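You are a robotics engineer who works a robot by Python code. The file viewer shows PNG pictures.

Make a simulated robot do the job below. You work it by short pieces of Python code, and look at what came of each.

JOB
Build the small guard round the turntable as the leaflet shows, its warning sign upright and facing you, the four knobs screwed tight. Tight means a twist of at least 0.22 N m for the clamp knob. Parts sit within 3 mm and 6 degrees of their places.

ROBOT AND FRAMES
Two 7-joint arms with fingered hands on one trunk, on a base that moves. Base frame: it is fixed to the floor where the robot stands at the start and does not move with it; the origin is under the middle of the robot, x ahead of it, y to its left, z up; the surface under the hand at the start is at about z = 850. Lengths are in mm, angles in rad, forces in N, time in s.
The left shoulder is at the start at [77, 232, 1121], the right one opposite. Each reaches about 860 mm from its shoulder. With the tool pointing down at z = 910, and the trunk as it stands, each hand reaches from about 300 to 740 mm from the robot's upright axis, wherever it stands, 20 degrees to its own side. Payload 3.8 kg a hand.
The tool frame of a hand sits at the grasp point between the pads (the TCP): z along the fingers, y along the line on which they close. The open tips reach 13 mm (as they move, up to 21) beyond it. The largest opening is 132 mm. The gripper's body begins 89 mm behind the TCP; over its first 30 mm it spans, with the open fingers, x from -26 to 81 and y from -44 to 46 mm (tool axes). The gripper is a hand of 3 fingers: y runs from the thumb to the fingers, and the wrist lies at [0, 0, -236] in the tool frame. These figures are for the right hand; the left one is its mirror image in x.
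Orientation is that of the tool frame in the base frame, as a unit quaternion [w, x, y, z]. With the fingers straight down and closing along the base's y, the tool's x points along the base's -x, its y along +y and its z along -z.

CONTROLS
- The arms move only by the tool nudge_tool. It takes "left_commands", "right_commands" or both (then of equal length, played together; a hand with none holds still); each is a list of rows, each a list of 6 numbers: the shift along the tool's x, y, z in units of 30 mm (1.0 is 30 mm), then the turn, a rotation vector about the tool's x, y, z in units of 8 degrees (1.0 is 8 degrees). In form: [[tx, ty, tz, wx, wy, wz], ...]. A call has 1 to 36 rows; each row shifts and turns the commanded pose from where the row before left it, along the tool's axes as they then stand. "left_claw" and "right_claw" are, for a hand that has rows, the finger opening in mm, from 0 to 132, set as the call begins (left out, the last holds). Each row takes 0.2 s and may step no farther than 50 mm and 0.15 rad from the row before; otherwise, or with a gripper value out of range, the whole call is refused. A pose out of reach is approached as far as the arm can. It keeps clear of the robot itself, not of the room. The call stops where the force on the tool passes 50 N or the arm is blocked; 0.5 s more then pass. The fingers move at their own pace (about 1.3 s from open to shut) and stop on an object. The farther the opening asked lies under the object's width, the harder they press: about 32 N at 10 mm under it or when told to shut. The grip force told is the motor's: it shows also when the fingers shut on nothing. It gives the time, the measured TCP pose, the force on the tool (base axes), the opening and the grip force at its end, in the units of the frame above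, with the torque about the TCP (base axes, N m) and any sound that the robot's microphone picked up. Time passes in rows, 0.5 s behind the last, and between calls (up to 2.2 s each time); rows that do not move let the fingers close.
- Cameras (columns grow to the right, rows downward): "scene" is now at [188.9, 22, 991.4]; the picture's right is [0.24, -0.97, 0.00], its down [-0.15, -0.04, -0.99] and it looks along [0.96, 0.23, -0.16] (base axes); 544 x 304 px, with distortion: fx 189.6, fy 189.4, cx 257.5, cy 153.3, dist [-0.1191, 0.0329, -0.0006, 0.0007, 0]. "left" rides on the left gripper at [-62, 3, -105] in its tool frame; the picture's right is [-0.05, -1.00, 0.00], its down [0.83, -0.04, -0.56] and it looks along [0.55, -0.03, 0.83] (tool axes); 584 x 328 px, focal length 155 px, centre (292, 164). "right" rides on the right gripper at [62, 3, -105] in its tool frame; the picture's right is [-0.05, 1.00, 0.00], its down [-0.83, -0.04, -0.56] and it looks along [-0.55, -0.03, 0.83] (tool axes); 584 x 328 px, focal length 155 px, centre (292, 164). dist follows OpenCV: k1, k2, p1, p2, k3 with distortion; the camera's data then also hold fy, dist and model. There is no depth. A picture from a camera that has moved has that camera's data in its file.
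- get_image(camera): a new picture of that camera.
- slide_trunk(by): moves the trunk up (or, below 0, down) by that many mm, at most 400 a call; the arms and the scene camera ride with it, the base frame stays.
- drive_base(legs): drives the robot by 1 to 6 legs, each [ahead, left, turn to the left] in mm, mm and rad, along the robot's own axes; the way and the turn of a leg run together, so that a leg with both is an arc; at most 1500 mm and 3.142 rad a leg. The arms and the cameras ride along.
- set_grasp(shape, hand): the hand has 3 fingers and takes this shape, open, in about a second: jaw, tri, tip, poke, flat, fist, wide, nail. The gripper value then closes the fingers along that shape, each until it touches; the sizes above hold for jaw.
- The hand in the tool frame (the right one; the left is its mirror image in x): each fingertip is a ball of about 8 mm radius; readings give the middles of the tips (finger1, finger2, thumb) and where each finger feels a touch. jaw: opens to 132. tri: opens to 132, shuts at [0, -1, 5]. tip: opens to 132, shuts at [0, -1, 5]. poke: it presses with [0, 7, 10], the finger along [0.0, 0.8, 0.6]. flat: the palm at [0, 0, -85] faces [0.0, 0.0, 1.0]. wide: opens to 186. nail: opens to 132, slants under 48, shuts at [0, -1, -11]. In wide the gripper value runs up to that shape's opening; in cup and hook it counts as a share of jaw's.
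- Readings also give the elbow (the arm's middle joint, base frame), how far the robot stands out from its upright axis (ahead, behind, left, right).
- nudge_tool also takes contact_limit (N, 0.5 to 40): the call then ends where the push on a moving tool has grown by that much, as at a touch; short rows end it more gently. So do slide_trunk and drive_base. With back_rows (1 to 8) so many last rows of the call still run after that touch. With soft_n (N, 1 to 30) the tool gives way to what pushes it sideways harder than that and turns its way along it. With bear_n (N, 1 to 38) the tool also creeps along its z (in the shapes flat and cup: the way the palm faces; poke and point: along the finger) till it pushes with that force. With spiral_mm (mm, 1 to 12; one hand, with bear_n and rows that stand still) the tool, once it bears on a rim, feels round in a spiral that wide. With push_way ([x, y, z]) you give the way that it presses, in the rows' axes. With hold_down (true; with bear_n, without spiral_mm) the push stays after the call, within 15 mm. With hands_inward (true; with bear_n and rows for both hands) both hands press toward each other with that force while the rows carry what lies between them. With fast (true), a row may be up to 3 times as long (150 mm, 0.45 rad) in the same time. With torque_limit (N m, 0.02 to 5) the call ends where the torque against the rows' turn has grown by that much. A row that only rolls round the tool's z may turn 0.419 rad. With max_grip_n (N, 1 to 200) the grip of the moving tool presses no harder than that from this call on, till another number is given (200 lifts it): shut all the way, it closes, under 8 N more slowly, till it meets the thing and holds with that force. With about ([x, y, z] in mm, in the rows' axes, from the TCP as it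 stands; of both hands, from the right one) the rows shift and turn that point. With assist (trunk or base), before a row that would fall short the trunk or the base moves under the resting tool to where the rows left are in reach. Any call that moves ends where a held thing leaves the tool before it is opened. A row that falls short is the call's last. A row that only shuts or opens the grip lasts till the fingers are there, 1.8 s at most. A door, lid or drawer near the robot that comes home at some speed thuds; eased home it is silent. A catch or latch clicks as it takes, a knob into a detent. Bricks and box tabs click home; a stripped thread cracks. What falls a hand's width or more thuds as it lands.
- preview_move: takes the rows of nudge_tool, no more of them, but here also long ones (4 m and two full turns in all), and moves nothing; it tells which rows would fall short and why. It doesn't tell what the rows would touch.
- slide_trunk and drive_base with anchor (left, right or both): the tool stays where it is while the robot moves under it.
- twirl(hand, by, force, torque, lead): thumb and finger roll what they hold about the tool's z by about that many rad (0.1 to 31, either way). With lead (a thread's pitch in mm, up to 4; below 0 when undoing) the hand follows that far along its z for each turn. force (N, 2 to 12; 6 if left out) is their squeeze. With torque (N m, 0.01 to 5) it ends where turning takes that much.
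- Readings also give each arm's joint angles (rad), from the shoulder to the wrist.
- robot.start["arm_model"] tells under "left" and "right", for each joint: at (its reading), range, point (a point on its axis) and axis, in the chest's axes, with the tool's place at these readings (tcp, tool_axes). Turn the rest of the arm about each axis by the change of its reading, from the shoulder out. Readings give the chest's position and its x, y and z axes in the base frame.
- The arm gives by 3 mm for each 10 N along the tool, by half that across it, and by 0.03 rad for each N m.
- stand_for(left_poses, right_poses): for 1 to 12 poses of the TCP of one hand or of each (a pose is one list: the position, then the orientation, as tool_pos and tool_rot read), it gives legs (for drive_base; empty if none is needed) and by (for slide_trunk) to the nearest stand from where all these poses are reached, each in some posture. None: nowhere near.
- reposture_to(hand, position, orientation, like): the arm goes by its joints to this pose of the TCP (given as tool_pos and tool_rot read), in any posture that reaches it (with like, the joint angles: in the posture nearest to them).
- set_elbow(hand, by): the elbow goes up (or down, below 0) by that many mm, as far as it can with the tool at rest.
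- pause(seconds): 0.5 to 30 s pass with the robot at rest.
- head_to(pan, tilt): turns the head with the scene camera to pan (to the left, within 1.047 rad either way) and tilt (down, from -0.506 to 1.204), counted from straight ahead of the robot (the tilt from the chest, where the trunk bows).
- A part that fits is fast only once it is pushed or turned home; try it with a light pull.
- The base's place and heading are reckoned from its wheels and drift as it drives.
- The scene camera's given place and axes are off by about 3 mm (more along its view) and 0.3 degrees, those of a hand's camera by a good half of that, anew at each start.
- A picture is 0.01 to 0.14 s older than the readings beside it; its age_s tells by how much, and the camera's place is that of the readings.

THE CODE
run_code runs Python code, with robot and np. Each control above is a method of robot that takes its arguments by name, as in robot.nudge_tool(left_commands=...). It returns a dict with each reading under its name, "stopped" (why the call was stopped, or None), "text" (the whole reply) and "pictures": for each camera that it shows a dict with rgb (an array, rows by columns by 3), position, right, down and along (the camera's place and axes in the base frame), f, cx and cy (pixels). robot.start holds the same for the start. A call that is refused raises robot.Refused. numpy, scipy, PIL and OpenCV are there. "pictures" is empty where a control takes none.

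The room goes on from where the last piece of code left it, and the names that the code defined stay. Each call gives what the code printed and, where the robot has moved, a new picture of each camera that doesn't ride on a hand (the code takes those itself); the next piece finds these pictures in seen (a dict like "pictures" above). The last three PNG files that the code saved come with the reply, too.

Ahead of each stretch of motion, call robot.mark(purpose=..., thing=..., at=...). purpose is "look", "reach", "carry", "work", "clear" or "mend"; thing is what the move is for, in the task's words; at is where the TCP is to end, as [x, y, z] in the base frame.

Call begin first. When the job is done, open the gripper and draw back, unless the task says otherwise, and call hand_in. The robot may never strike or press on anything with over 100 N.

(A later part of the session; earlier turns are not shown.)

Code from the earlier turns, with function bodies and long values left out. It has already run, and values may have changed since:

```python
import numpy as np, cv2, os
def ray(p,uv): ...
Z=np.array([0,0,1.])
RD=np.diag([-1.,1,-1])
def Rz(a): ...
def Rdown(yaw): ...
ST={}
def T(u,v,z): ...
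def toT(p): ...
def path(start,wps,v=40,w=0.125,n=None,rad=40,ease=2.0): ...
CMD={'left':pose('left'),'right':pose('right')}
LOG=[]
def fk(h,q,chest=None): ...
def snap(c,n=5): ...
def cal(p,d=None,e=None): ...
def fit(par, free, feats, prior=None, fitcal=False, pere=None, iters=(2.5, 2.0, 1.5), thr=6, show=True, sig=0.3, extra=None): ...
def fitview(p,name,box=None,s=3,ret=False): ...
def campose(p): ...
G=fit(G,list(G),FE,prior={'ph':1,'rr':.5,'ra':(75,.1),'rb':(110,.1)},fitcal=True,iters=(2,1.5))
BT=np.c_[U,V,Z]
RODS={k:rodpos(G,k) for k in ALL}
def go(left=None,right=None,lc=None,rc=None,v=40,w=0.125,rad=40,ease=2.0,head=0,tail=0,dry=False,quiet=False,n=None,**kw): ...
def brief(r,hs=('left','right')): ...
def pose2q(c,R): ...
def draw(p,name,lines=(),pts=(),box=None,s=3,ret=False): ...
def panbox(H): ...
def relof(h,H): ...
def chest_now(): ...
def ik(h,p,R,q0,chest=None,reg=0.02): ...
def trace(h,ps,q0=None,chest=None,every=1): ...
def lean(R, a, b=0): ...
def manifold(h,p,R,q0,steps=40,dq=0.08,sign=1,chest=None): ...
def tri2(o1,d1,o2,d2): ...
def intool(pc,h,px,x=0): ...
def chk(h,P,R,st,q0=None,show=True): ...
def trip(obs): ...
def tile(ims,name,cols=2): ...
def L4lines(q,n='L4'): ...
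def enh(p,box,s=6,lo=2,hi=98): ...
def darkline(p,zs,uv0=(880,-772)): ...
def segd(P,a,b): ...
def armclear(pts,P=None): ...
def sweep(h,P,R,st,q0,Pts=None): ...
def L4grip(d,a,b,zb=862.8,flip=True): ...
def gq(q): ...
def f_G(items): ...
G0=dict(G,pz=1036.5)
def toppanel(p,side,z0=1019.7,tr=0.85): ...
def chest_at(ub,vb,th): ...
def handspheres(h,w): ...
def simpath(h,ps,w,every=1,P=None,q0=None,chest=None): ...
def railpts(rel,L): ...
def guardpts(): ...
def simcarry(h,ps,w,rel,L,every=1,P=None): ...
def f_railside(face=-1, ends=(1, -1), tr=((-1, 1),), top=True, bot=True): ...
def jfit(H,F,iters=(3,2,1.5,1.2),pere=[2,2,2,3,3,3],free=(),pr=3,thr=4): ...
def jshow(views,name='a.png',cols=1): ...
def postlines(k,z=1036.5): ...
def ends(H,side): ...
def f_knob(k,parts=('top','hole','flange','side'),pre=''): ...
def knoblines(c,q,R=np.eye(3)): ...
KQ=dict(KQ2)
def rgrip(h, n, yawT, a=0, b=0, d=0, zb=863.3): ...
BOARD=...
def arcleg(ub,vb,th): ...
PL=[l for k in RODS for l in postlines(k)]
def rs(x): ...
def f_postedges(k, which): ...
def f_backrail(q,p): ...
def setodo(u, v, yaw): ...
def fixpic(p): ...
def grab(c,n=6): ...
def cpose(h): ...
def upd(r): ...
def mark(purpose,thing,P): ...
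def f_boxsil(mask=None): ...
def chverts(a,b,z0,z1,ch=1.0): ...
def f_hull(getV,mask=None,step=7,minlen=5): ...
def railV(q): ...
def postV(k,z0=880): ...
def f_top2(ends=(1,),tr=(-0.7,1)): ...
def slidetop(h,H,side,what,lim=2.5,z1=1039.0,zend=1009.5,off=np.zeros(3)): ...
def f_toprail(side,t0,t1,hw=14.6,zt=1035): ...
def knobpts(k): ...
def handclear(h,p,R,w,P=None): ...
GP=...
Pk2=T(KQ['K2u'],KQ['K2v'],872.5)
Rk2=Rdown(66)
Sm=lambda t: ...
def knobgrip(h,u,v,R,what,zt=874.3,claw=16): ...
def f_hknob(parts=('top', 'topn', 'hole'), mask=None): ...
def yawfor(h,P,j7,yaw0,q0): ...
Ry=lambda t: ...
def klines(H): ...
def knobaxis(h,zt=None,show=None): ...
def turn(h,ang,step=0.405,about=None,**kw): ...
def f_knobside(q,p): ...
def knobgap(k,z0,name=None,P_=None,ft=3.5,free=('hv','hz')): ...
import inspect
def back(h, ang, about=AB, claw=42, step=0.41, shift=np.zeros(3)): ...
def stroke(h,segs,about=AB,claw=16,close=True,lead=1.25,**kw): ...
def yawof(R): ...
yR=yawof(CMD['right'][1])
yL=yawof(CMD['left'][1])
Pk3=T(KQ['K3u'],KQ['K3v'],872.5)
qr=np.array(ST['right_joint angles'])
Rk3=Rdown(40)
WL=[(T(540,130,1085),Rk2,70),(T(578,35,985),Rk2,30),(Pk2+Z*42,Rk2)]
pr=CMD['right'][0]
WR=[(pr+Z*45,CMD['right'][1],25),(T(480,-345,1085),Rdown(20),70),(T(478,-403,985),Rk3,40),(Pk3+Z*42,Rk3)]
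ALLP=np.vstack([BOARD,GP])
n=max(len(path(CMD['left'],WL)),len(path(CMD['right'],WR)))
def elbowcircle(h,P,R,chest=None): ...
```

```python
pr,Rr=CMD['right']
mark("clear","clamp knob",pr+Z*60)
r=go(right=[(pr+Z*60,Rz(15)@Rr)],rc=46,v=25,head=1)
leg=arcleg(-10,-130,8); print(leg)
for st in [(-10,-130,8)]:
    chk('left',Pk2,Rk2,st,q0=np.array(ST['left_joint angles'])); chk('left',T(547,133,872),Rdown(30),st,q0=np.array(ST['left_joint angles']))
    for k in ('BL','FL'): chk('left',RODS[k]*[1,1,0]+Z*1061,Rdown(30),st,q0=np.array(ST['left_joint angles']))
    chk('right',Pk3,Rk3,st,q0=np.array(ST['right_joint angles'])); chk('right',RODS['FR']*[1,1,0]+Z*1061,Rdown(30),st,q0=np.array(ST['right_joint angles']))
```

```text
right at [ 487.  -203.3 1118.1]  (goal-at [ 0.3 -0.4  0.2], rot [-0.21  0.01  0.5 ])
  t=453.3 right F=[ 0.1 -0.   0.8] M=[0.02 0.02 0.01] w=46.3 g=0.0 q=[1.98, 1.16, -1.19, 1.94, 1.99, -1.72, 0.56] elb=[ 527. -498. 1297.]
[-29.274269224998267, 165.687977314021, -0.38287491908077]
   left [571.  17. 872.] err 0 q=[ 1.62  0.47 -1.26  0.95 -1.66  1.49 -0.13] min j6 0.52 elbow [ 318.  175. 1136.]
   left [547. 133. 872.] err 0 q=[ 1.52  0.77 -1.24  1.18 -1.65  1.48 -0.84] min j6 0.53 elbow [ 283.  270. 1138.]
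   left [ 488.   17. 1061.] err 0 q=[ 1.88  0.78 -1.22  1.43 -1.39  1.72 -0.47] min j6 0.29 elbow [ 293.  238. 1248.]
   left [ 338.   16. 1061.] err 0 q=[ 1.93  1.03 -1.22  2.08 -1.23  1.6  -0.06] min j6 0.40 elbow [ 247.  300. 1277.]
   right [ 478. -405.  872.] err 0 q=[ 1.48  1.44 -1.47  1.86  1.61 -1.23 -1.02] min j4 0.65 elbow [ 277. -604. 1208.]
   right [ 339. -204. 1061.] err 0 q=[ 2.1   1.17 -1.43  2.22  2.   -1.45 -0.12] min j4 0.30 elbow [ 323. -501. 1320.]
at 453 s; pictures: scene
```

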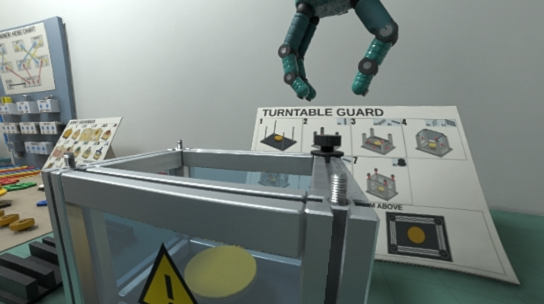

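```python
print(G); print(G0 if 'G0' in globals() else None)
Pbefore=snap('scene')
mark("reach","clamp knob",T(403,-219,1118))
r=upd(robot.drive_base(legs=[leg])); LOG.append(r['text']); brief(r); print(r['stopped'],r['robot x, y, heading'],toT(np.r_[r['robot x, y, heading'][:2],0]))
for h in CMD: CMD[h]=cpose(h); print(h,toT(CMD[h][0]).round(1))
P_=snap('scene'); draw(cal(P_),'sc.png',PL,s=2)
```

```text
{'u': np.float64(413.7219128687961), 'v': np.float64(-93.25013224426856), 'yaw': np.float64(0.32519720933324425), 'ra': np.float64(75.02676913690908), 'rb': np.float64(110.00168657451356), 'rr': np.float64(3.8431618380947845), 'a': np.float64(103.40437154733182), 'b': np.float64(138.54262332484956), 'z': np.float64(862.416961128823), 'dz': np.float64(909.7588794538684), 'dr': np.float64(41.55159436674258), 'dt': np.float64(8.88904647023364), 'ph': np.float64(14.752541993381662), 'pz': np.float64(1032.585710972807), 'pu1': np.float64(632.1983087186996), 'pv1': np.float64(268.05197990547657), 'py1': np.float64(0.5880179508928447), 'pu2': np.float64(632.2972634841243), 'pv2': np.float64(207.99698439243843), 'py2': np.float64(0.8968186461387341), 'pu3': np.float64(632.5924253946891), 'pv3': np.float64(148.05707750866262), 'py3': np.float64(0.3283145106807656), 'pu4': np.float64(633.2008824250815), 'pv4': np.float64(88.26795542113022), 'py4': np.float64(1.278520800863705)}
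{'u': np.float64(413.7219128687961), 'v': np.float64(-93.25013224426856), 'yaw': np.float64(0.32519720933324425), 'ra': np.float64(75.02676913690908), 'rb': np.float64(110.00168657451356), 'rr': np.float64(3.8431618380947845), 'a': np.float64(103.40437154733182), 'b': np.float64(138.54262332484956), 'z': np.float64(862.416961128823), 'dz': np.float64(909.7588794538684), 'dr': np.float64(41.55159436674258), 'dt': np.float64(8.88904647023364), 'ph': np.float64(14.752541993381662), 'pz': 1036.5, 'pu1': np.float64(632.1983087186996), 'pv1': np.float64(268.05197990547657), 'py1': np.float64(0.5880179508928447), 'pu2': np.float64(632.2972634841243), 'pv2': np.float64(207.99698439243843), 'py2': np.float64(0.8968186461387341), 'pu3': np.float64(632.5924253946891), 'pv3': np.float64(148.05707750866262), 'py3': np.float64(0.3283145106807656), 'pu4': np.float64(633.2008824250815), 'pv4': np.float64(88.26795542113022), 'py4': np.float64(1.278520800863705)}
  t=455.6 left F=[0.7 0.9 0.6] M=[0.03 0.01 0.02] w=131.5 g=0.0 q=[1.7, 1.42, -1.05, 1.66, -1.32, 1.85, -1.26] elb=[ 138.  390. 1256.] right F=[ 0.4  0.3 -0.6] M=[0.04 0.   0.01] w=46.3 g=0.0 q=[1.98, 1.16, -1.2, 1.94, 1.99, -1.72, 0.56] elb=[ 333. -502. 1298.]
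None [np.float64(37.41967060185808), np.float64(-124.70656033613139), np.float64(0.5225110606631141)] [ -10.20970673 -129.79876666    0.        ]
left [ 396.5  273.9 1109.1]
right [ 403.4 -214.8 1118.4]
at 456 s; pictures: scene, sc.png
```

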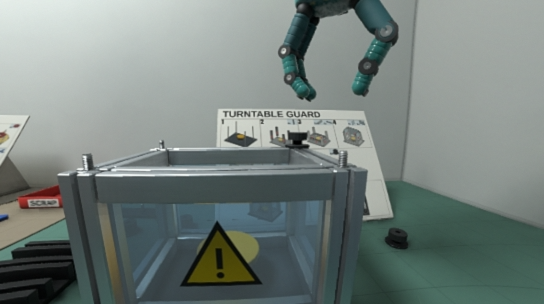

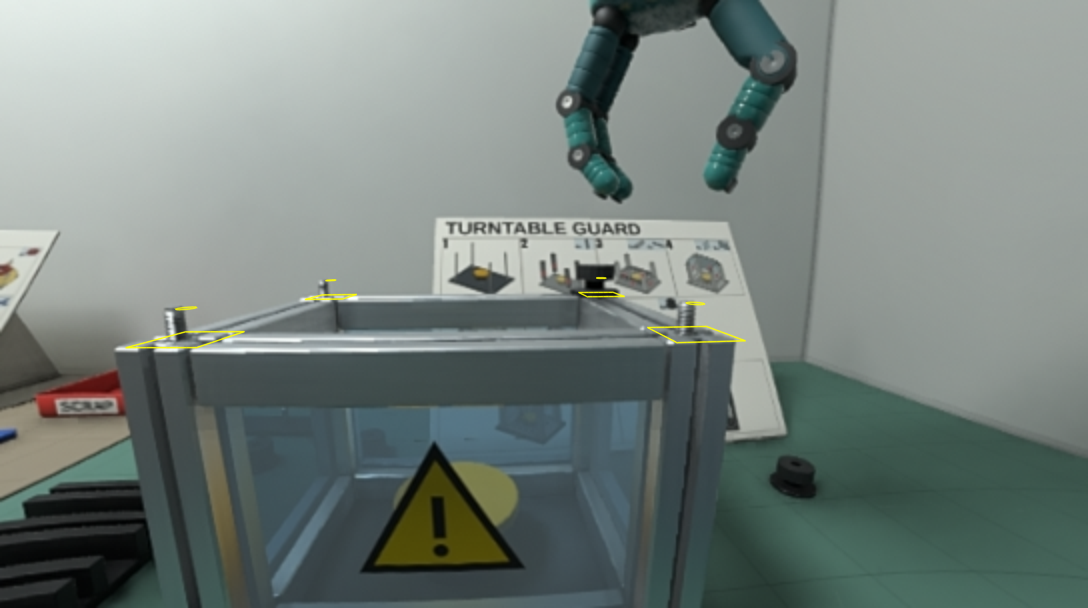

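```python
items=[('FL','rod',1039,1050),('FR','rod',1039,1050),('BL','rod',1040,1050),('FL','sil',930,1010),('FR','sil',930,1010),('FL','rim',0,0),('FR','rim',0,0)]
try:
    g=dict(G0); g['v']+=5
    g=fit(g,['u','v','yaw'],[(P_,f_G(items))],iters=(2.5,2,1.5,1.2),thr=4)
    fitview(P_,'fit.png',(30,120,430,304),2.6)
    gb=fit(dict(G0),['u','v','yaw'],[(Pbefore,f_G(items))],iters=(2,1.5,1.2),thr=4)
except Exception as e:
    import traceback; traceback.print_exc(); print(list(RODS))
```

```text
u=412.10(0.09) v=-88.68(0.07) yaw=0.24(0.09)
med|res|px [(82, 0.27)]
u=413.00(0.07) v=-93.09(0.07) yaw=0.14(0.04)
med|res|px [(61, 0.51)]
at 456 s; pictures: fit.png
```

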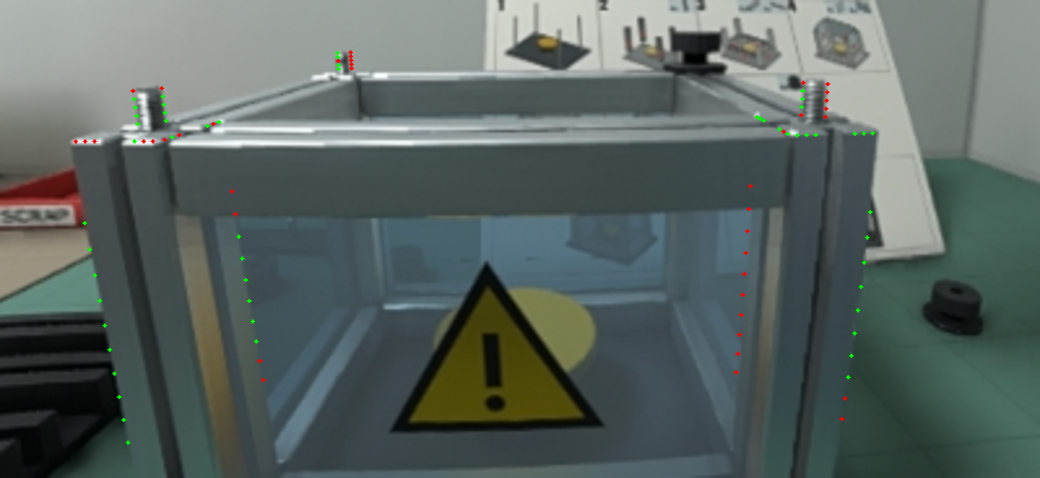

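```python
setodo(412.6,-88.8,0.35)
for h in CMD: CMD[h]=cpose(h); print(h,toT(CMD[h][0]).round(1),yawof(CMD[h][1]))
P_=snap('scene'); draw(cal(P_),'sc.png',PL+knoblines(T(KQ['K3u'],KQ['K3v'],850.5),dict(KQ,kz=874.0),np.eye(3)),s=2)
Rk3=Rdown(30)
WL=[(T(540,140,1085),Rk2,70),(T(578,35,985),Rk2,30),(Pk2+Z*42,Rk2)]
WR=[(T(455,-345,1100),Rdown(5),70),(T(478,-403,985),Rk3,40),(Pk3+Z*42,Rk3)]
n=max(len(path(CMD['left'],WL)),len(path(CMD['right'],WR))); print(n)
simpath('left',path(CMD['left'],WL,n=n),60,P=ALLP)
simpath('right',path(CMD['right'],WR,n=n),46,P=ALLP)
go(left=WL,right=WR,dry=True)
for z in (30,20,10,0): print(z,handclear('left',Pk2+Z*z,Rk2,46,BOARD),handclear('left',Pk2+Z*z,Rk2,46,GP))
```

```text
left [ 397.8  269.4 1109.1] 8.789569640348143
right [ 404.5 -219.2 1118.4] -18.901924991179396
16
0 [ 402.  266. 1108.] err 0 j4 1.65 {'obs': 190, 'back': 399, 'right': 976, 'table': 244} arm 311 elb [ 143.  384. 1257.]
1 [ 415.  254. 1106.] err 0 j4 1.61 {'obs': 178, 'back': 386, 'right': 963, 'table': 242} arm 301 elb [ 157.  377. 1256.]
2 [ 432.  238. 1103.] err 0 j4 1.57 {'obs': 162, 'back': 369, 'right': 947, 'table': 239} arm 289 elb [ 176.  365. 1255.]
3 [ 449.  223. 1100.] err 0 j4 1.51 {'obs': 147, 'back': 353, 'right': 932, 'table': 236} arm 276 elb [ 194.  353. 1254.]
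4 [ 467.  207. 1097.] err 0 j4 1.45 {'obs': 133, 'back': 338, 'right': 918, 'table': 233} arm 263 elb [ 211.  338. 1254.]
5 [ 484.  191. 1095.] err 0 j4 1.39 {'obs': 120, 'back': 324, 'right': 905, 'table': 230} arm 250 elb [ 227.  323. 1253.]
6 [ 500.  176. 1091.] err 0 j4 1.31 {'obs': 110, 'back': 311, 'right': 892, 'table': 227} arm 238 elb [ 242.  306. 1252.]
7 [ 514.  161. 1086.] err 0 j4 1.25 {'obs': 103, 'back': 302, 'right': 881, 'table': 222} arm 227 elb [ 255.  290. 1251.]
8 [ 526.  146. 1079.] err 0 j4 1.20 {'obs': 97, 'back': 296, 'right': 871, 'table': 215} arm 215 elb [ 265.  276. 1249.]
9 [ 543.  121. 1064.] err 0 j4 1.12 {'obs': 85, 'back': 280, 'right': 848, 'table': 199} arm 193 elb [ 281.  252. 1242.]
10 [ 557.   93. 1041.] err 0 j4 1.05 {'obs': 73, 'back': 267, 'right': 820, 'table': 176} arm 165 elb [ 294.  228. 1231.]
11 [ 567.   66. 1015.] err 0 j4 1.00 {'obs': 51, 'back': 257, 'right': 793, 'table': 150} arm 138 elb [ 304.  206. 1218.]
12 [575.  41. 987.] err 0 j4 0.93 {'obs': 34, 'back': 249, 'right': 767, 'table': 123} arm 114 elb [ 312.  183. 1204.]
13 [575.  27. 952.] err 0 j4 0.93 {'obs': 20, 'back': 249, 'right': 753, 'table': 87} arm 85 elb [ 315.  175. 1186.]
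14 [572.  19. 924.] err 0 j4 0.94 {'obs': 11, 'back': 252, 'right': 746, 'table': 59} arm 62 elb [ 315.  173. 1171.]
15 [571.  17. 914.] err 0 j4 0.94 {'obs': 8, 'back': 253, 'right': 743, 'table': 50} arm 55 elb [ 315.  172. 1166.]
0 [ 407. -225. 1118.] err 0 j4 1.94 {'obs': 69, 'back': 429, 'right': 500, 'table': 253} arm 224 elb [ 334. -510. 1297.]
1 [ 414. -242. 1115.] err 0 j4 1.94 {'obs': 66, 'back': 424, 'right': 481, 'table': 251} arm 225 elb [ 328. -523. 1292.]
2 [ 423. -265. 1112.] err 0 j4 1.94 {'obs': 64, 'back': 417, 'right': 456, 'table': 247} arm 225 elb [ 319. -540. 1287.]
3 [ 432. -288. 1108.] err 0 j4 1.93 {'obs': 69, 'back': 411, 'right': 431, 'table': 244} arm 226 elb [ 310. -554. 1282.]
4 [ 441. -310. 1102.] err 0 j4 1.92 {'obs': 76, 'back': 404, 'right': 407, 'table': 237} arm 226 elb [ 301. -567. 1277.]
5 [ 449. -329. 1092.] err 0 j4 1.91 {'obs': 85, 'back': 396, 'right': 387, 'table': 228} arm 225 elb [ 293. -578. 1272.]
6 [ 455. -346. 1080.] err 0 j4 1.90 {'obs': 92, 'back': 388, 'right': 369, 'table': 216} arm 223 elb [ 286. -587. 1267.]
7 [ 461. -360. 1065.] err 0 j4 1.90 {'obs': 98, 'back': 382, 'right': 354, 'table': 200} arm 218 elb [ 280. -595. 1261.]
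8 [ 466. -372. 1046.] err 0 j4 1.90 {'obs': 104, 'back': 377, 'right': 342, 'table': 182} arm 211 elb [ 275. -601. 1254.]
9 [ 470. -382. 1026.] err 0 j4 1.90 {'obs': 107, 'back': 373, 'right': 331, 'table': 161} arm 202 elb [ 272. -606. 1248.]
10 [ 473. -392. 1006.] err 0 j4 1.90 {'obs': 111, 'back': 370, 'right': 322, 'table': 142} arm 195 elb [ 269. -610. 1242.]
11 [ 476. -398.  989.] err 0 j4 1.90 {'obs': 116, 'back': 368, 'right': 316, 'table': 124} arm 189 elb [ 268. -612. 1236.]
12 [ 478. -403.  964.] err 0 j4 1.90 {'obs': 112, 'back': 366, 'right': 311, 'table': 100} arm 180 elb [ 268. -614. 1229.]
13 [ 478. -405.  940.] err 0 j4 1.89 {'obs': 99, 'back': 365, 'right': 309, 'table': 75} arm 170 elb [ 269. -614. 1220.]
14 [ 478. -405.  921.] err 0 j4 1.89 {'obs': 90, 'back': 365, 'right': 309, 'table': 56} arm 162 elb [ 271. -614. 1213.]
15 [ 478. -405.  914.] err 0 j4 1.89 {'obs': 87, 'back': 365, 'right': 309, 'table': 50} arm 159 elb [ 272. -614. 1211.]
16 rows: every row is in reach
30 {'obs': 12, 'back': 253, 'right': 746, 'table': 38} {'obs': 14, 'back': 253, 'right': 746, 'table': 38}
20 {'obs': 13, 'back': 253, 'right': 746, 'table': 28} {'obs': 14, 'back': 253, 'right': 746, 'table': 28}
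10 {'obs': 15, 'back': 253, 'right': 746, 'table': 18} {'obs': 14, 'back': 253, 'right': 746, 'table': 18}
0 {'obs': 17, 'back': 253, 'right': 746, 'table': 8} {'obs': 14, 'back': 253, 'right': 746, 'table': 8}
at 456 s; pictures: scene, sc.png
```

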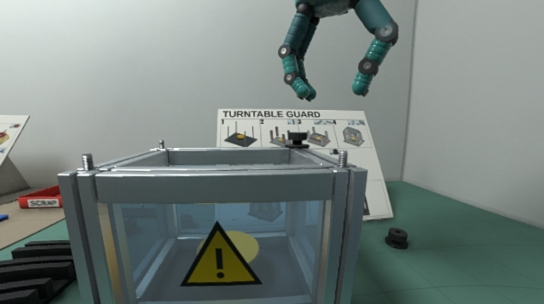

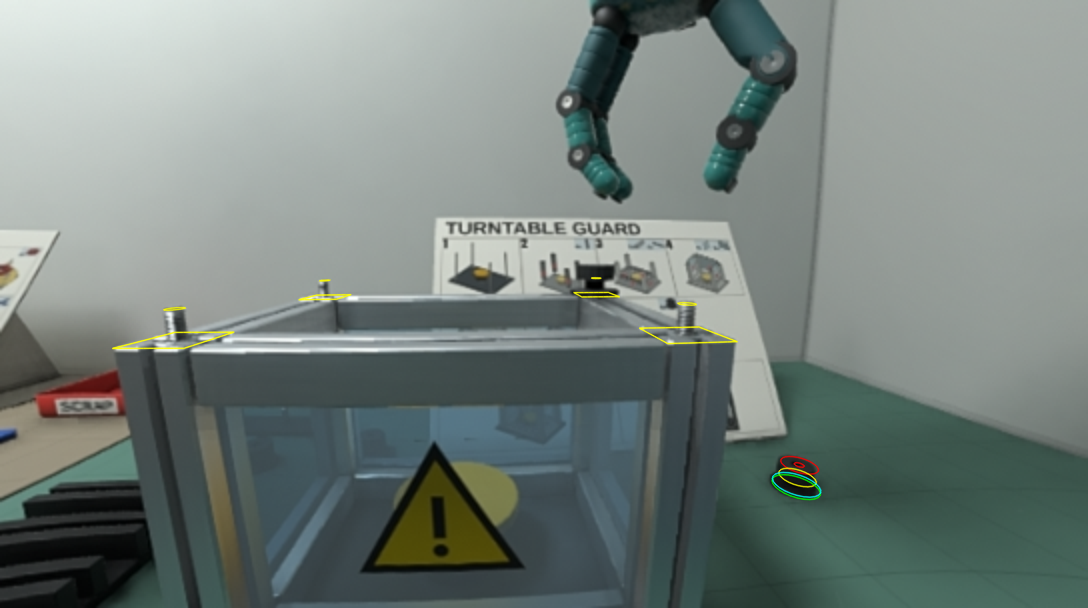

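```python
WL=[(T(540,140,1085),Rk2,70),(T(577,31,965),Rk2)]
mark("reach","clamp knob",Pk2)
r=go(left=WL,right=WR,lc=46,rc=46)
PL_=snap('left'); PR_=snap('right')
KQ=fit(KQ,['K2u','K2v'],[(PL_,f_knob('K2',('top','topn','hole')))],iters=(6,4,3,2,1.5),thr=2)
KQ=fit(KQ,['K3u','K3v'],[(PR_,f_knob('K3',('top','topn','hole')))],iters=(8,5,3,2,1.5),thr=2)
BE=[np.linspace(T(552,-48,851),T(700,-44,1117),30)]
print(type(PL[0]), np.shape(PL[0]) if not isinstance(PL[0],tuple) else [np.shape(x) for x in PL[0]])
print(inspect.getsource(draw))
kl=lambda k: knoblines(T(KQ[k+'u'],KQ[k+'v'],850.5),dict(KQ,kz=874.0),np.eye(3))
draw(cal(PL_),'l.png',PL+kl('K2'),s=2); draw(cal(PR_),'r.png',kl('K3'),s=2)
```

```text
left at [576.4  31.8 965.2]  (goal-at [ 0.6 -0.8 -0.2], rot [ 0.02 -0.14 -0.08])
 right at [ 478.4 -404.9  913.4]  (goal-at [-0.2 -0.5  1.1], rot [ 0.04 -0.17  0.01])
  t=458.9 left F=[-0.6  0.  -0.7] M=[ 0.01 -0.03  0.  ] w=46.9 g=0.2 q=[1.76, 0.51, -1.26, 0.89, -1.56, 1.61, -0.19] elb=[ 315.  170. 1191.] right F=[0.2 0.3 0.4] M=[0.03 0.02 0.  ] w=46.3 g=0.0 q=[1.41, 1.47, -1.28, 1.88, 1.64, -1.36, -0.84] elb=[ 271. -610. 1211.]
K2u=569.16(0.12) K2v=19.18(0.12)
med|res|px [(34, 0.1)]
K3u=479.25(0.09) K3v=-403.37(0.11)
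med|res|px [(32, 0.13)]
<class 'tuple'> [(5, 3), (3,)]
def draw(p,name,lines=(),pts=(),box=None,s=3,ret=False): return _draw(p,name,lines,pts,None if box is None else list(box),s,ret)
at 459 s; pictures: scene, l.png, r.png
```

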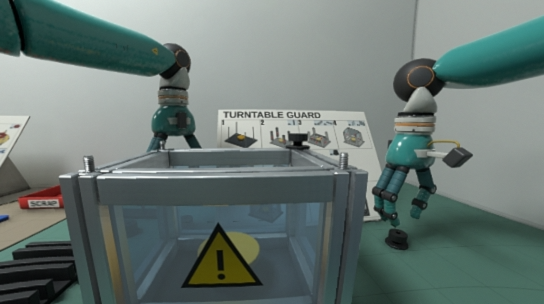

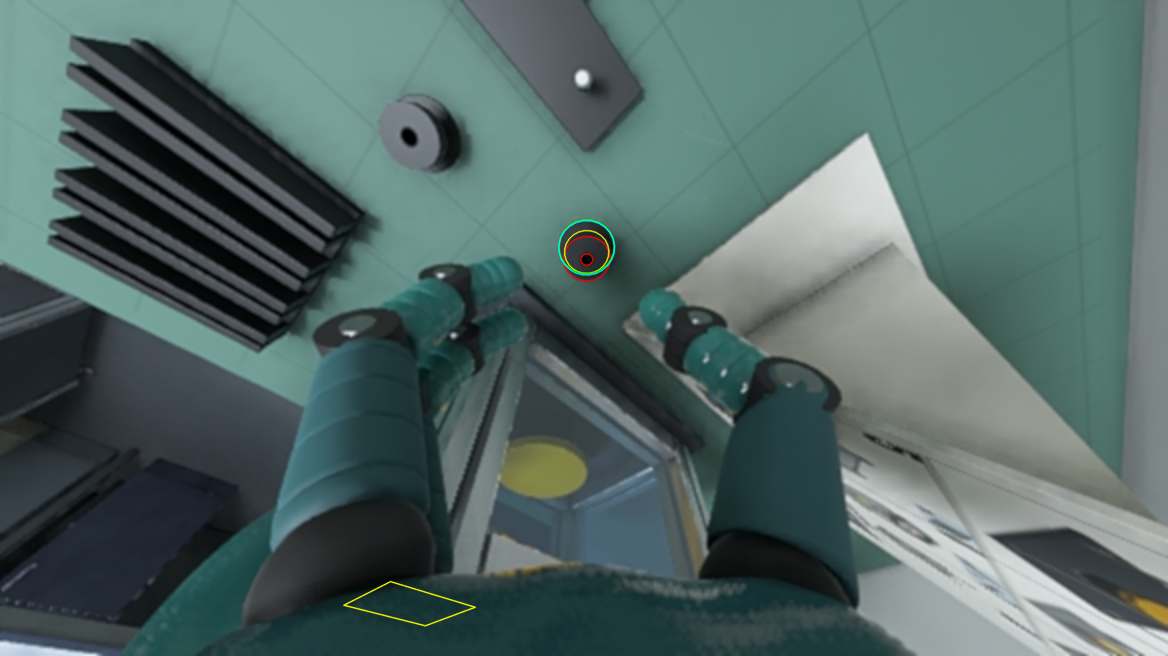

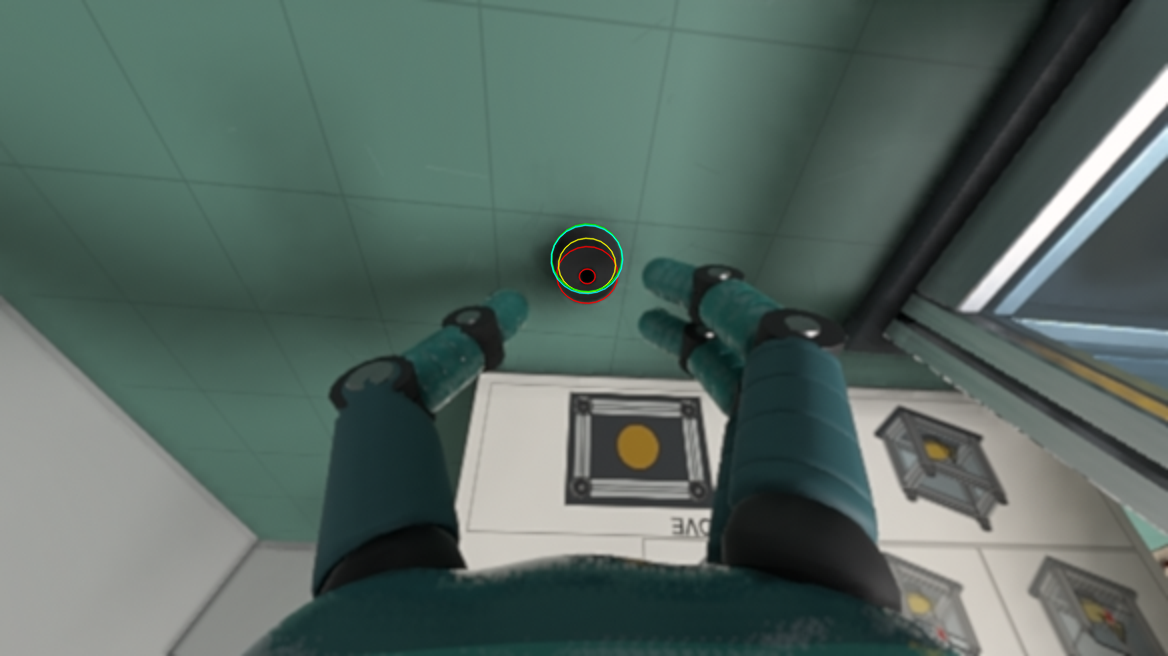

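```python
Pk2=T(KQ['K2u'],KQ['K2v'],872.0)-Rk2[:,1]*0.9; Pk3=T(KQ['K3u'],KQ['K3v'],872.0)-Rk3[:,1]*0.9
E=[(np.linspace(T(552,-48,851),T(700,-44,1117),30),(255,0,0)),(np.linspace(T(552,-48,851),T(566,-468,851),30),(255,0,0))]
draw(cal(PL_),'l.png',E+kl('K2'),box=(260,40,520,260),s=4.5)
def onplane(p,px,z):
    pc=cal(p); d=np.array(ray(pc,px)).reshape(-1); o=pc['position']; return toT(o+d*(z-o[2])/d[2]).round(1)
print(onplane(PL_,(622/2,323/2),851),onplane(PL_,(865/2,133/2),851))
WL=[(Pk2+T(3,6,45),Rk2,20),(Pk2+Z*18,Rk2,5),(Pk2,Rk2)]
ps=path(CMD['left'],WL,v=10,ease=1.5); simpath('left',ps,46,P=ALLP)
```

```text
[548.2 -49.  851. ] [740.2 -39.9 851. ]
0 [576.  31. 962.] err 0 j4 0.92 {'obs': 26, 'back': 247, 'right': 760, 'table': 98} arm 94 elb [ 315.  176. 1190.]
1 [575.  30. 952.] err 0 j4 0.92 {'obs': 25, 'back': 248, 'right': 759, 'table': 88} arm 86 elb [ 315.  176. 1185.]
2 [575.  28. 943.] err 0 j4 0.93 {'obs': 24, 'back': 249, 'right': 758, 'table': 78} arm 78 elb [ 315.  176. 1180.]
3 [574.  27. 933.] err 0 j4 0.93 {'obs': 21, 'back': 250, 'right': 756, 'table': 69} arm 70 elb [ 315.  176. 1175.]
4 [573.  25. 923.] err 0 j4 0.93 {'obs': 19, 'back': 250, 'right': 755, 'table': 59} arm 63 elb [ 315.  175. 1170.]
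5 [572.  24. 914.] err 0 j4 0.93 {'obs': 18, 'back': 251, 'right': 753, 'table': 49} arm 56 elb [ 315.  175. 1165.]
6 [571.  22. 904.] err 0 j4 0.94 {'obs': 16, 'back': 252, 'right': 751, 'table': 40} arm 49 elb [ 315.  174. 1160.]
7 [570.  20. 895.] err 0 j4 0.94 {'obs': 14, 'back': 253, 'right': 749, 'table': 30} arm 43 elb [ 314.  173. 1154.]
8 [570.  19. 885.] err 0 j4 0.93 {'obs': 14, 'back': 254, 'right': 748, 'table': 21} arm 38 elb [ 314.  171. 1149.]
9 [570.  19. 875.] err 0 j4 0.92 {'obs': 14, 'back': 254, 'right': 748, 'table': 11} arm 35 elb [ 314.  170. 1144.]
10 [570.  19. 872.] err 0 j4 0.92 {'obs': 14, 'back': 254, 'right': 748, 'table': 8} arm 34 elb [ 314.  169. 1142.]
at 459 s; pictures: l.png
```

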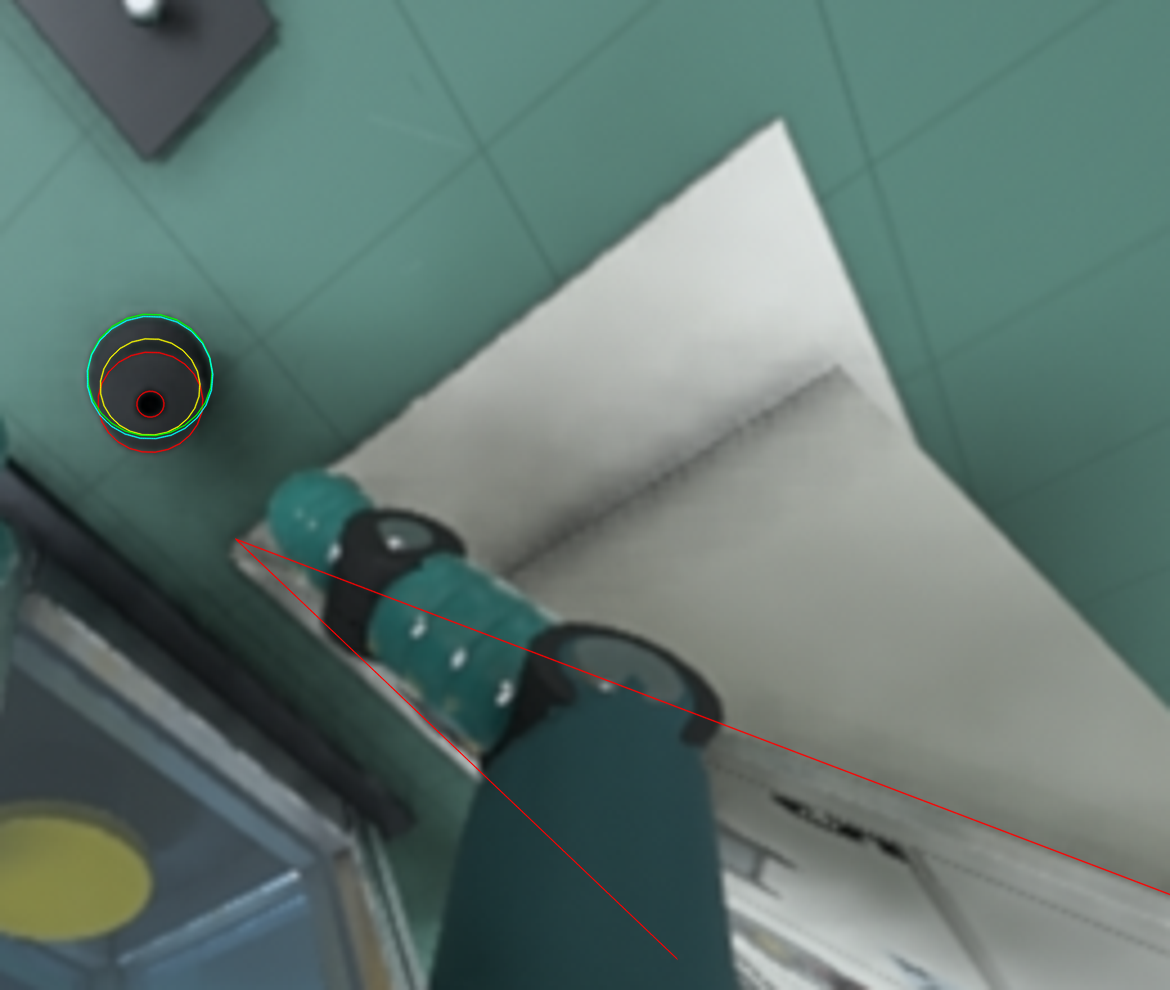

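```python
WR=[(Pk3+Z*18,Rk3,5),(Pk3,Rk3)]
mark("reach","clamp knob",Pk2)
r=go(left=WL,right=WR,v=8,ease=1.5,contact_limit=4)
print(r['stopped'])
if not r['stopped']:
    for h in ('left','right'): knobaxis(h,zt=874.0)
```

```text
left at [571.5  18.5 871.3]  (goal-at [-1.7  0.1  0.7], rot [-0.   -0.01 -0.04])
 right at [ 477.4 -404.3  872.5]  (goal-at [ 2.   0.1 -0.5], rot [ 0.04 -0.08  0.14])
  t=463.3 left F=[0.  0.1 0.1] M=[-0.01  0.   -0.01] w=46.9 g=0.0 q=[1.64, 0.45, -1.31, 0.89, -1.62, 1.46, -0.17] elb=[ 314.  165. 1143.] right F=[-1.1  0.2  0.6] M=[-0.01 -0.02  0.02] w=46.3 g=0.1 q=[1.34, 1.43, -1.31, 1.86, 1.57, -1.29, -0.83] elb=[ 275. -608. 1189.]
None
   knob top in tool [ 0.46  1.7  -2.16] world [569.9  19.4 850. ]
   knob top in tool [-1.25 -0.18 -0.68] world [ 478.6 -404.3  849.7]
at 463 s; pictures: scene
```

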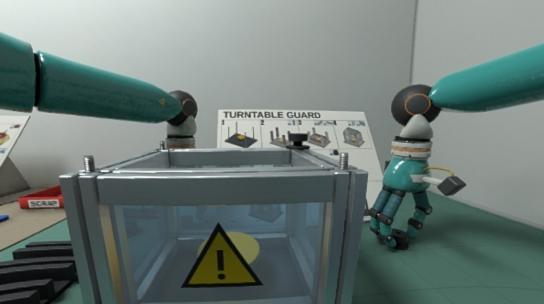

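```python
r=upd(robot.nudge_tool(left_commands=[[0.]*6],right_commands=[[0.]*6],left_claw=16.,right_claw=16.,max_grip_n=200)); LOG.append(r['text']); brief(r)
print(r['left_fingertips'],r['right_fingertips'])
for h in CMD: CMD[h]=(cpose(h)[0],CMD[h][1])
tl=knobaxis('left',zt=874.0,show='l.png'); tr=knobaxis('right',zt=874.0,show='r.png')
```

```text
t=464.6 left F=[ 0.9 -0.   0. ] M=[ 0.02 -0.02  0.01] w=26.9 g=31.4 q=[1.64, 0.45, -1.31, 0.89, -1.62, 1.46, -0.17] elb=[ 314.  165. 1143.] right F=[-0.   0.5  0.2] M=[-0.01 -0.02  0.01] w=25.8 g=21.8 q=[1.34, 1.43, -1.31, 1.86, 1.57, -1.29, -0.83] elb=[ 278. -609. 1189.]
    > left_mean force: [-0.24, -0.13, 0.04]
    > left_touch: [[-9.0, 15.3, 4.1], [9.2, 15.0, 3.9], [-0.1, -12.6, 2.6]]
    > right_mean force: [0.09, 0.06, -0.22]
    > right_touch: [[7.9, 14.1, 4.0], [-9.6, 16.4, 4.7], [1.0, -13.0, 2.4]]
[[-11.4, 18.9, 4.4], [11.8, 18.6, 4.0], [-0.4, -19.3, 2.8]] [[12.6, 18.9, 4.5], [-12.0, 20.7, 5.5], [0.6, -19.0, 3.3]]
   knob top in tool [ 0.31  2.01 -3.93] world [569.8  19.5 851.5]
   knob top in tool [-1.16  2.39 -1.37] world [ 478.2 -401.9  850.5]
at 465 s; pictures: scene, l.png, r.png
```

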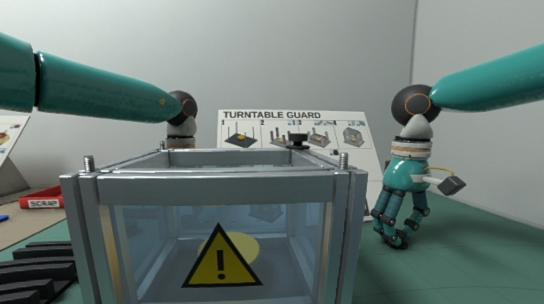

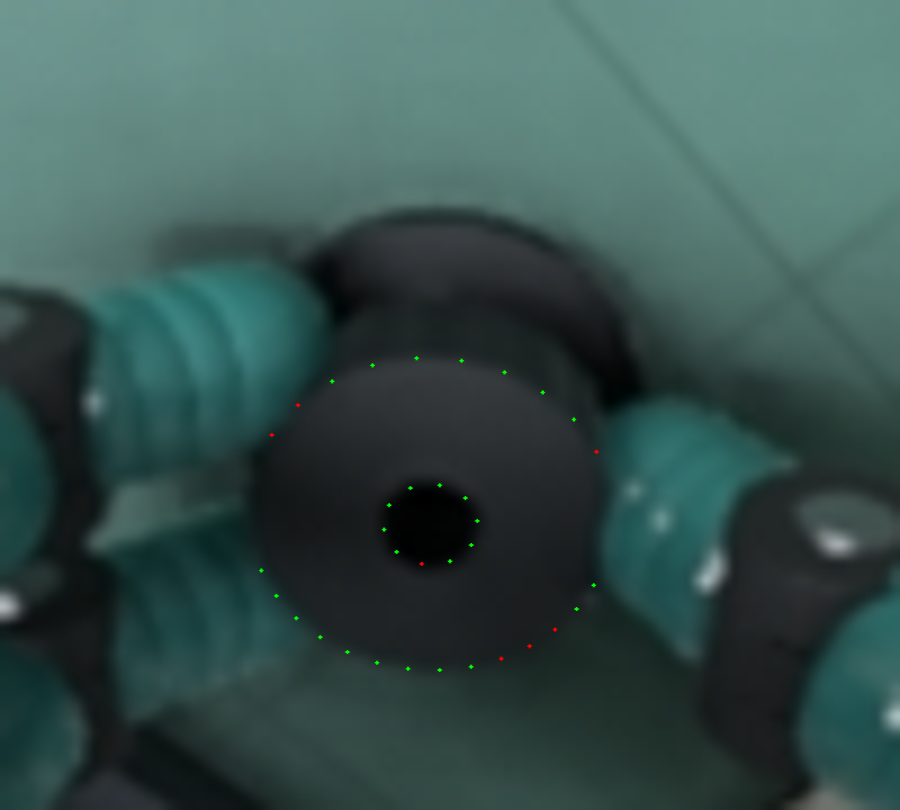

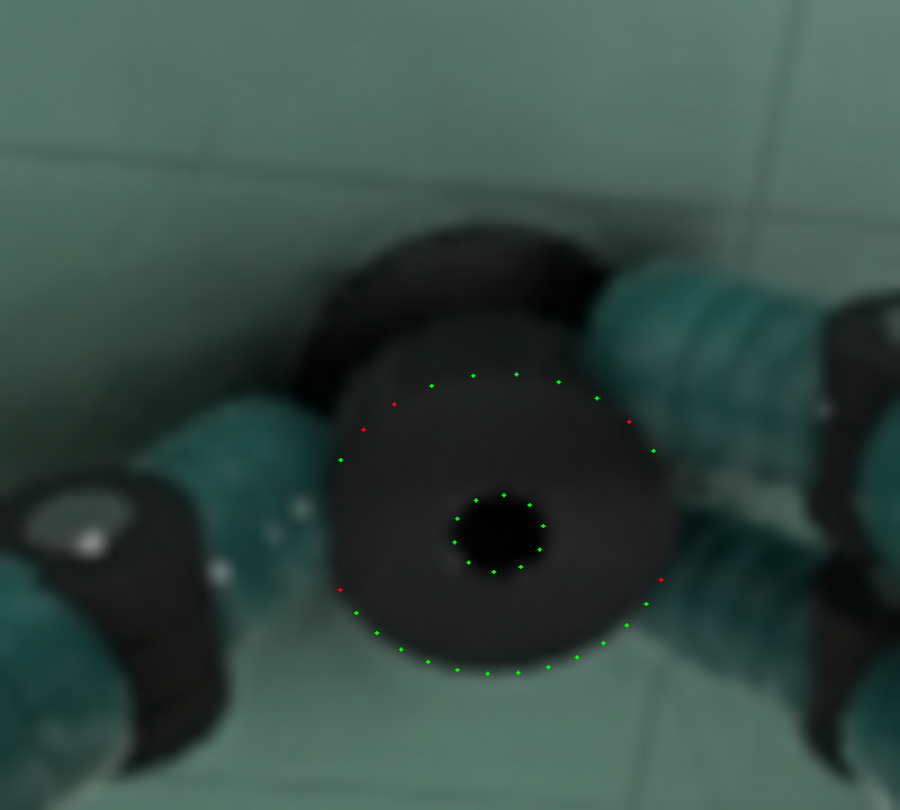

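```python
relL=np.array([0.3,1.9,20.5]); relR=np.array([-1.0,2.0,22.0])
def over(k,zf,R,rel): return RODS[k]*[1,1,0]+Z*zf-R@rel
qL_=np.array(ST['left_joint angles']); qR_=np.array(ST['right_joint angles'])
yBL,q=yawfor('left',over('BL',1042,Rk2,relL),2.75,66,qL_); print(yBL,q.round(2))
yFR,q=yawfor('right',over('FR',1042,Rk3,relR),-2.75,30,qR_); print(yFR,q.round(2))
RBL=Rdown(yBL); RFR=Rdown(yFR)
pl=CMD['left'][0]; pr=CMD['right'][0]
WL=[(pl+Z*25,Rk2,10),(T(576,31,965),Rk2,30),(T(572,50,1060),Rk2,25),(T(548,42,1100),Rdown(66+(yBL-66)*0.4),25),(over('BL',1068,RBL,relL)+Z*8,Rdown(66+(yBL-66)*0.9),10),(over('BL',1060,RBL,relL),RBL)]
WR=[(pr+Z*50,Rk3,20),(T(440,-370,1040),Rdown(30+(yFR-30)*0.4),60),(T(375,-280,1115),Rdown(30+(yFR-30)*0.75),40),(over('FR',1075,RFR,relR),RFR)]
n=max(len(path(CMD['left'],WL,v=35,w=0.33)),len(path(CMD['right'],WR,v=35,w=0.33))); print(n)
simpath('left',path(CMD['left'],WL,v=35,w=0.33,n=n),27,P=ALLP)
simpath('right',path(CMD['right'],WR,v=35,w=0.33,n=n),27,P=ALLP)
go(left=WL,right=WR,v=35,w=0.33,dry=True)
```

```text
216.9536920078513 [ 1.95  0.78 -1.34  1.4  -1.32  1.64  2.75]
188.81475450331004 [ 1.68  1.03 -0.91  2.21  1.88 -1.8  -2.75]
16
0 [571.  18. 879.] err 0 j4 0.91 {'obs': 18, 'back': 252, 'right': 751, 'table': 15} arm 37 elb [ 315.  168. 1147.]
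1 [572.  20. 904.] err 0 j4 0.93 {'obs': 18, 'back': 252, 'right': 753, 'table': 40} arm 50 elb [ 315.  171. 1160.]
2 [574.  26. 937.] err 0 j4 0.93 {'obs': 23, 'back': 249, 'right': 759, 'table': 73} arm 73 elb [ 315.  175. 1177.]
3 [575.  32. 970.] err 0 j4 0.92 {'obs': 27, 'back': 248, 'right': 765, 'table': 105} arm 99 elb [ 314.  177. 1194.]
4 [ 574.   38. 1002.] err 0 j4 0.92 {'obs': 31, 'back': 249, 'right': 772, 'table': 138} arm 126 elb [ 312.  180. 1211.]
5 [ 573.   45. 1035.] err 0 j4 0.90 {'obs': 38, 'back': 251, 'right': 778, 'table': 171} arm 149 elb [ 310.  181. 1228.]
6 [ 568.   48. 1062.] err 0 j4 0.90 {'obs': 41, 'back': 262, 'right': 785, 'table': 198} arm 169 elb [ 307.  183. 1242.]
7 [ 562.   47. 1076.] err 0 j4 0.93 {'obs': 41, 'back': 267, 'right': 784, 'table': 212} arm 182 elb [ 305.  186. 1250.]
8 [ 554.   44. 1088.] err 0 j4 0.97 {'obs': 46, 'back': 272, 'right': 780, 'table': 223} arm 193 elb [ 302.  190. 1257.]
9 [ 544.   40. 1095.] err 0 j4 1.04 {'obs': 47, 'back': 284, 'right': 777, 'table': 231} arm 200 elb [ 299.  197. 1262.]
10 [ 532.   36. 1098.] err 0 j4 1.11 {'obs': 42, 'back': 302, 'right': 770, 'table': 234} arm 200 elb [ 296.  205. 1265.]
11 [ 519.   31. 1098.] err 0 j4 1.19 {'obs': 35, 'back': 326, 'right': 758, 'table': 234} arm 197 elb [ 292.  214. 1268.]
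12 [ 504.   25. 1097.] err 0 j4 1.28 {'obs': 34, 'back': 341, 'right': 749, 'table': 233} arm 194 elb [ 288.  222. 1271.]
13 [ 492.   21. 1096.] err 0 j4 1.35 {'obs': 36, 'back': 351, 'right': 745, 'table': 232} arm 192 elb [ 284.  228. 1274.]
14 [ 487.   19. 1085.] err 0 j4 1.39 {'obs': 29, 'back': 356, 'right': 742, 'table': 221} arm 182 elb [ 283.  232. 1272.]
15 [ 487.   19. 1080.] err 0 j4 1.40 {'obs': 25, 'back': 357, 'right': 742, 'table': 216} arm 177 elb [ 283.  233. 1271.]
0 [ 477. -404.  880.] err 0 j4 1.88 {'obs': 72, 'back': 366, 'right': 315, 'table': 15} arm 143 elb [ 276. -611. 1194.]
1 [ 477. -404.  901.] err 0 j4 1.89 {'obs': 80, 'back': 366, 'right': 315, 'table': 36} arm 153 elb [ 273. -613. 1203.]
2 [ 475. -402.  928.] err 0 j4 1.91 {'obs': 96, 'back': 369, 'right': 318, 'table': 64} arm 163 elb [ 270. -614. 1214.]
3 [ 468. -396.  952.] err 0 j4 1.94 {'obs': 113, 'back': 377, 'right': 328, 'table': 87} arm 168 elb [ 267. -615. 1223.]
4 [ 460. -388.  978.] err 0 j4 1.97 {'obs': 116, 'back': 385, 'right': 334, 'table': 113} arm 175 elb [ 265. -615. 1231.]
5 [ 451. -380. 1003.] err 0 j4 1.99 {'obs': 113, 'back': 385, 'right': 330, 'table': 139} arm 185 elb [ 264. -614. 1239.]
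6 [ 441. -369. 1027.] err 0 j4 2.02 {'obs': 114, 'back': 389, 'right': 332, 'table': 162} arm 195 elb [ 266. -611. 1246.]
7 [ 429. -354. 1048.] err 0 j4 2.04 {'obs': 110, 'back': 397, 'right': 341, 'table': 184} arm 203 elb [ 270. -606. 1251.]
8 [ 417. -338. 1067.] err 0 j4 2.07 {'obs': 102, 'back': 409, 'right': 356, 'table': 202} arm 209 elb [ 277. -598. 1256.]
9 [ 403. -319. 1083.] err 0 j4 2.09 {'obs': 94, 'back': 424, 'right': 376, 'table': 218} arm 215 elb [ 287. -588. 1260.]
10 [ 389. -300. 1098.] err 0 j4 2.10 {'obs': 83, 'back': 441, 'right': 399, 'table': 233} arm 219 elb [ 298. -576. 1265.]
11 [ 376. -277. 1107.] err 0 j4 2.12 {'obs': 72, 'back': 453, 'right': 430, 'table': 243} arm 218 elb [ 312. -559. 1267.]
12 [ 363. -252. 1108.] err 0 j4 2.13 {'obs': 62, 'back': 455, 'right': 465, 'table': 244} arm 211 elb [ 327. -539. 1266.]
13 [ 352. -227. 1103.] err 0 j4 2.14 {'obs': 44, 'back': 457, 'right': 497, 'table': 238} arm 201 elb [ 343. -516. 1262.]
14 [ 343. -208. 1098.] err 0 j4 2.15 {'obs': 39, 'back': 461, 'right': 515, 'table': 234} arm 195 elb [ 354. -497. 1258.]
15 [ 341. -202. 1097.] err 0 j4 2.15 {'obs': 39, 'back': 463, 'right': 521, 'table': 232} arm 193 elb [ 357. -490. 1257.]
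16 rows: every row is in reach
at 465 s; pictures: scene
```

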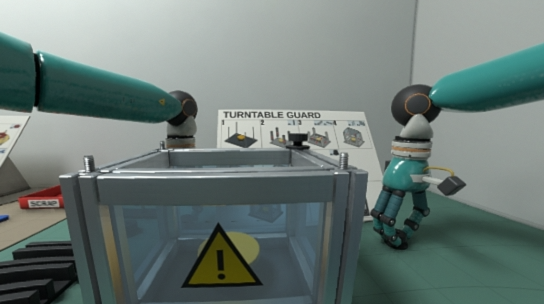

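```python
mark("carry","clamp knob",over('BL',1042,RBL,relL))
try:
    r=go(left=WL,right=WR,v=33,w=0.31,ease=2.5)
except robot.Refused as e:
    print('refused',e)
```

```text
refused row 4 steps farther than a row can; nothing moved
at 465 s; pictures: scene
```

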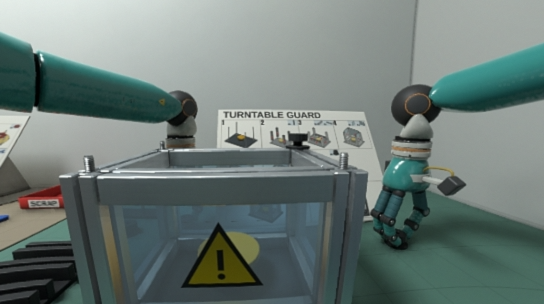

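```python
print(len(path(CMD['left'],WL,v=33,w=0.142)),len(path(CMD['right'],WR,v=33,w=0.142)))
r=go(left=WL,right=WR,v=33,w=0.142,ease=2.0)
PL_=snap('left'); PR_=snap('right'); P_=snap('scene')
def heldknob(h,rel,P_h,show=None):
    p,R=campose(P_h); H=dict(pose2q(p+R@rel,BT),htu=0,htv=0)
    H=fit(H,['hu','hv','hz','htu','htv'],[(P_h,f_hknob(('top','topn','hole','flange')))],prior={'hz':1.0,'htu':2,'htv':2},iters=(3,2,1.5,1.2),thr=2)
    if show: fitview(P_h,show,(240,100,340,190),9)
    return H
HL=heldknob('left',relL,PL_,'l.png'); HR=heldknob('right',relR,PR_,'r.png')
print(relof('left',HL)[0].round(2),relof('right',HR)[0].round(2))
draw(cal(P_),'sc.png',PL+klines(HL)+klines(HR),box=(110,80,400,200),s=4)
```

```text
27 24
 left at [ 487.3   18.1 1082.8]  (goal-at [ 0.   0.8 -2.3], rot [-0.1   0.07 -0.06])
 right at [ 342.  -200.9 1097.3]  (goal-at [-1.3 -1.  -0.3], rot [-0.12 -0.14 -0.05])
  t=470.4 left F=[ 0.2 -0.2 -0.5] M=[0.04 0.   0.02] w=26.9 g=32.5 q=[1.94, 0.77, -1.27, 1.39, -1.33, 1.72, 2.76] elb=[ 286.  229. 1270.] right F=[-0.  -0.6 -0.2] M=[-0.01 -0.01  0.  ] w=25.8 g=22.0 q=[1.81, 1.06, -0.96, 2.15, 1.97, -1.78, -2.78] elb=[ 355. -489. 1261.]
    > left_touch: [[-8.7, 14.2, 3.9], [8.9, 14.2, 4.0], [0.7, -13.5, 2.6]]
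    > right_touch: [[7.6, 13.7, 3.6], [-8.9, 15.7, 5.4], [-0.3, -14.7, 3.0]]
hu=488.95(0.19) hv=17.11(0.21) hz=1062.01(0.31) htu=-0.26(0.35) htv=-1.43(0.56)
med|res|px [(45, 0.17)]
hu=339.92(0.19) hv=-201.97(0.18) hz=1074.98(0.31) htu=0.64(0.42) htv=-0.60(0.52)
med|res|px [(44, 0.12)]
[ 1.26  1.47 20.8 ] [-1.73  1.49 22.3 ]
at 470 s; pictures: scene, l.png, r.png, sc.png
```

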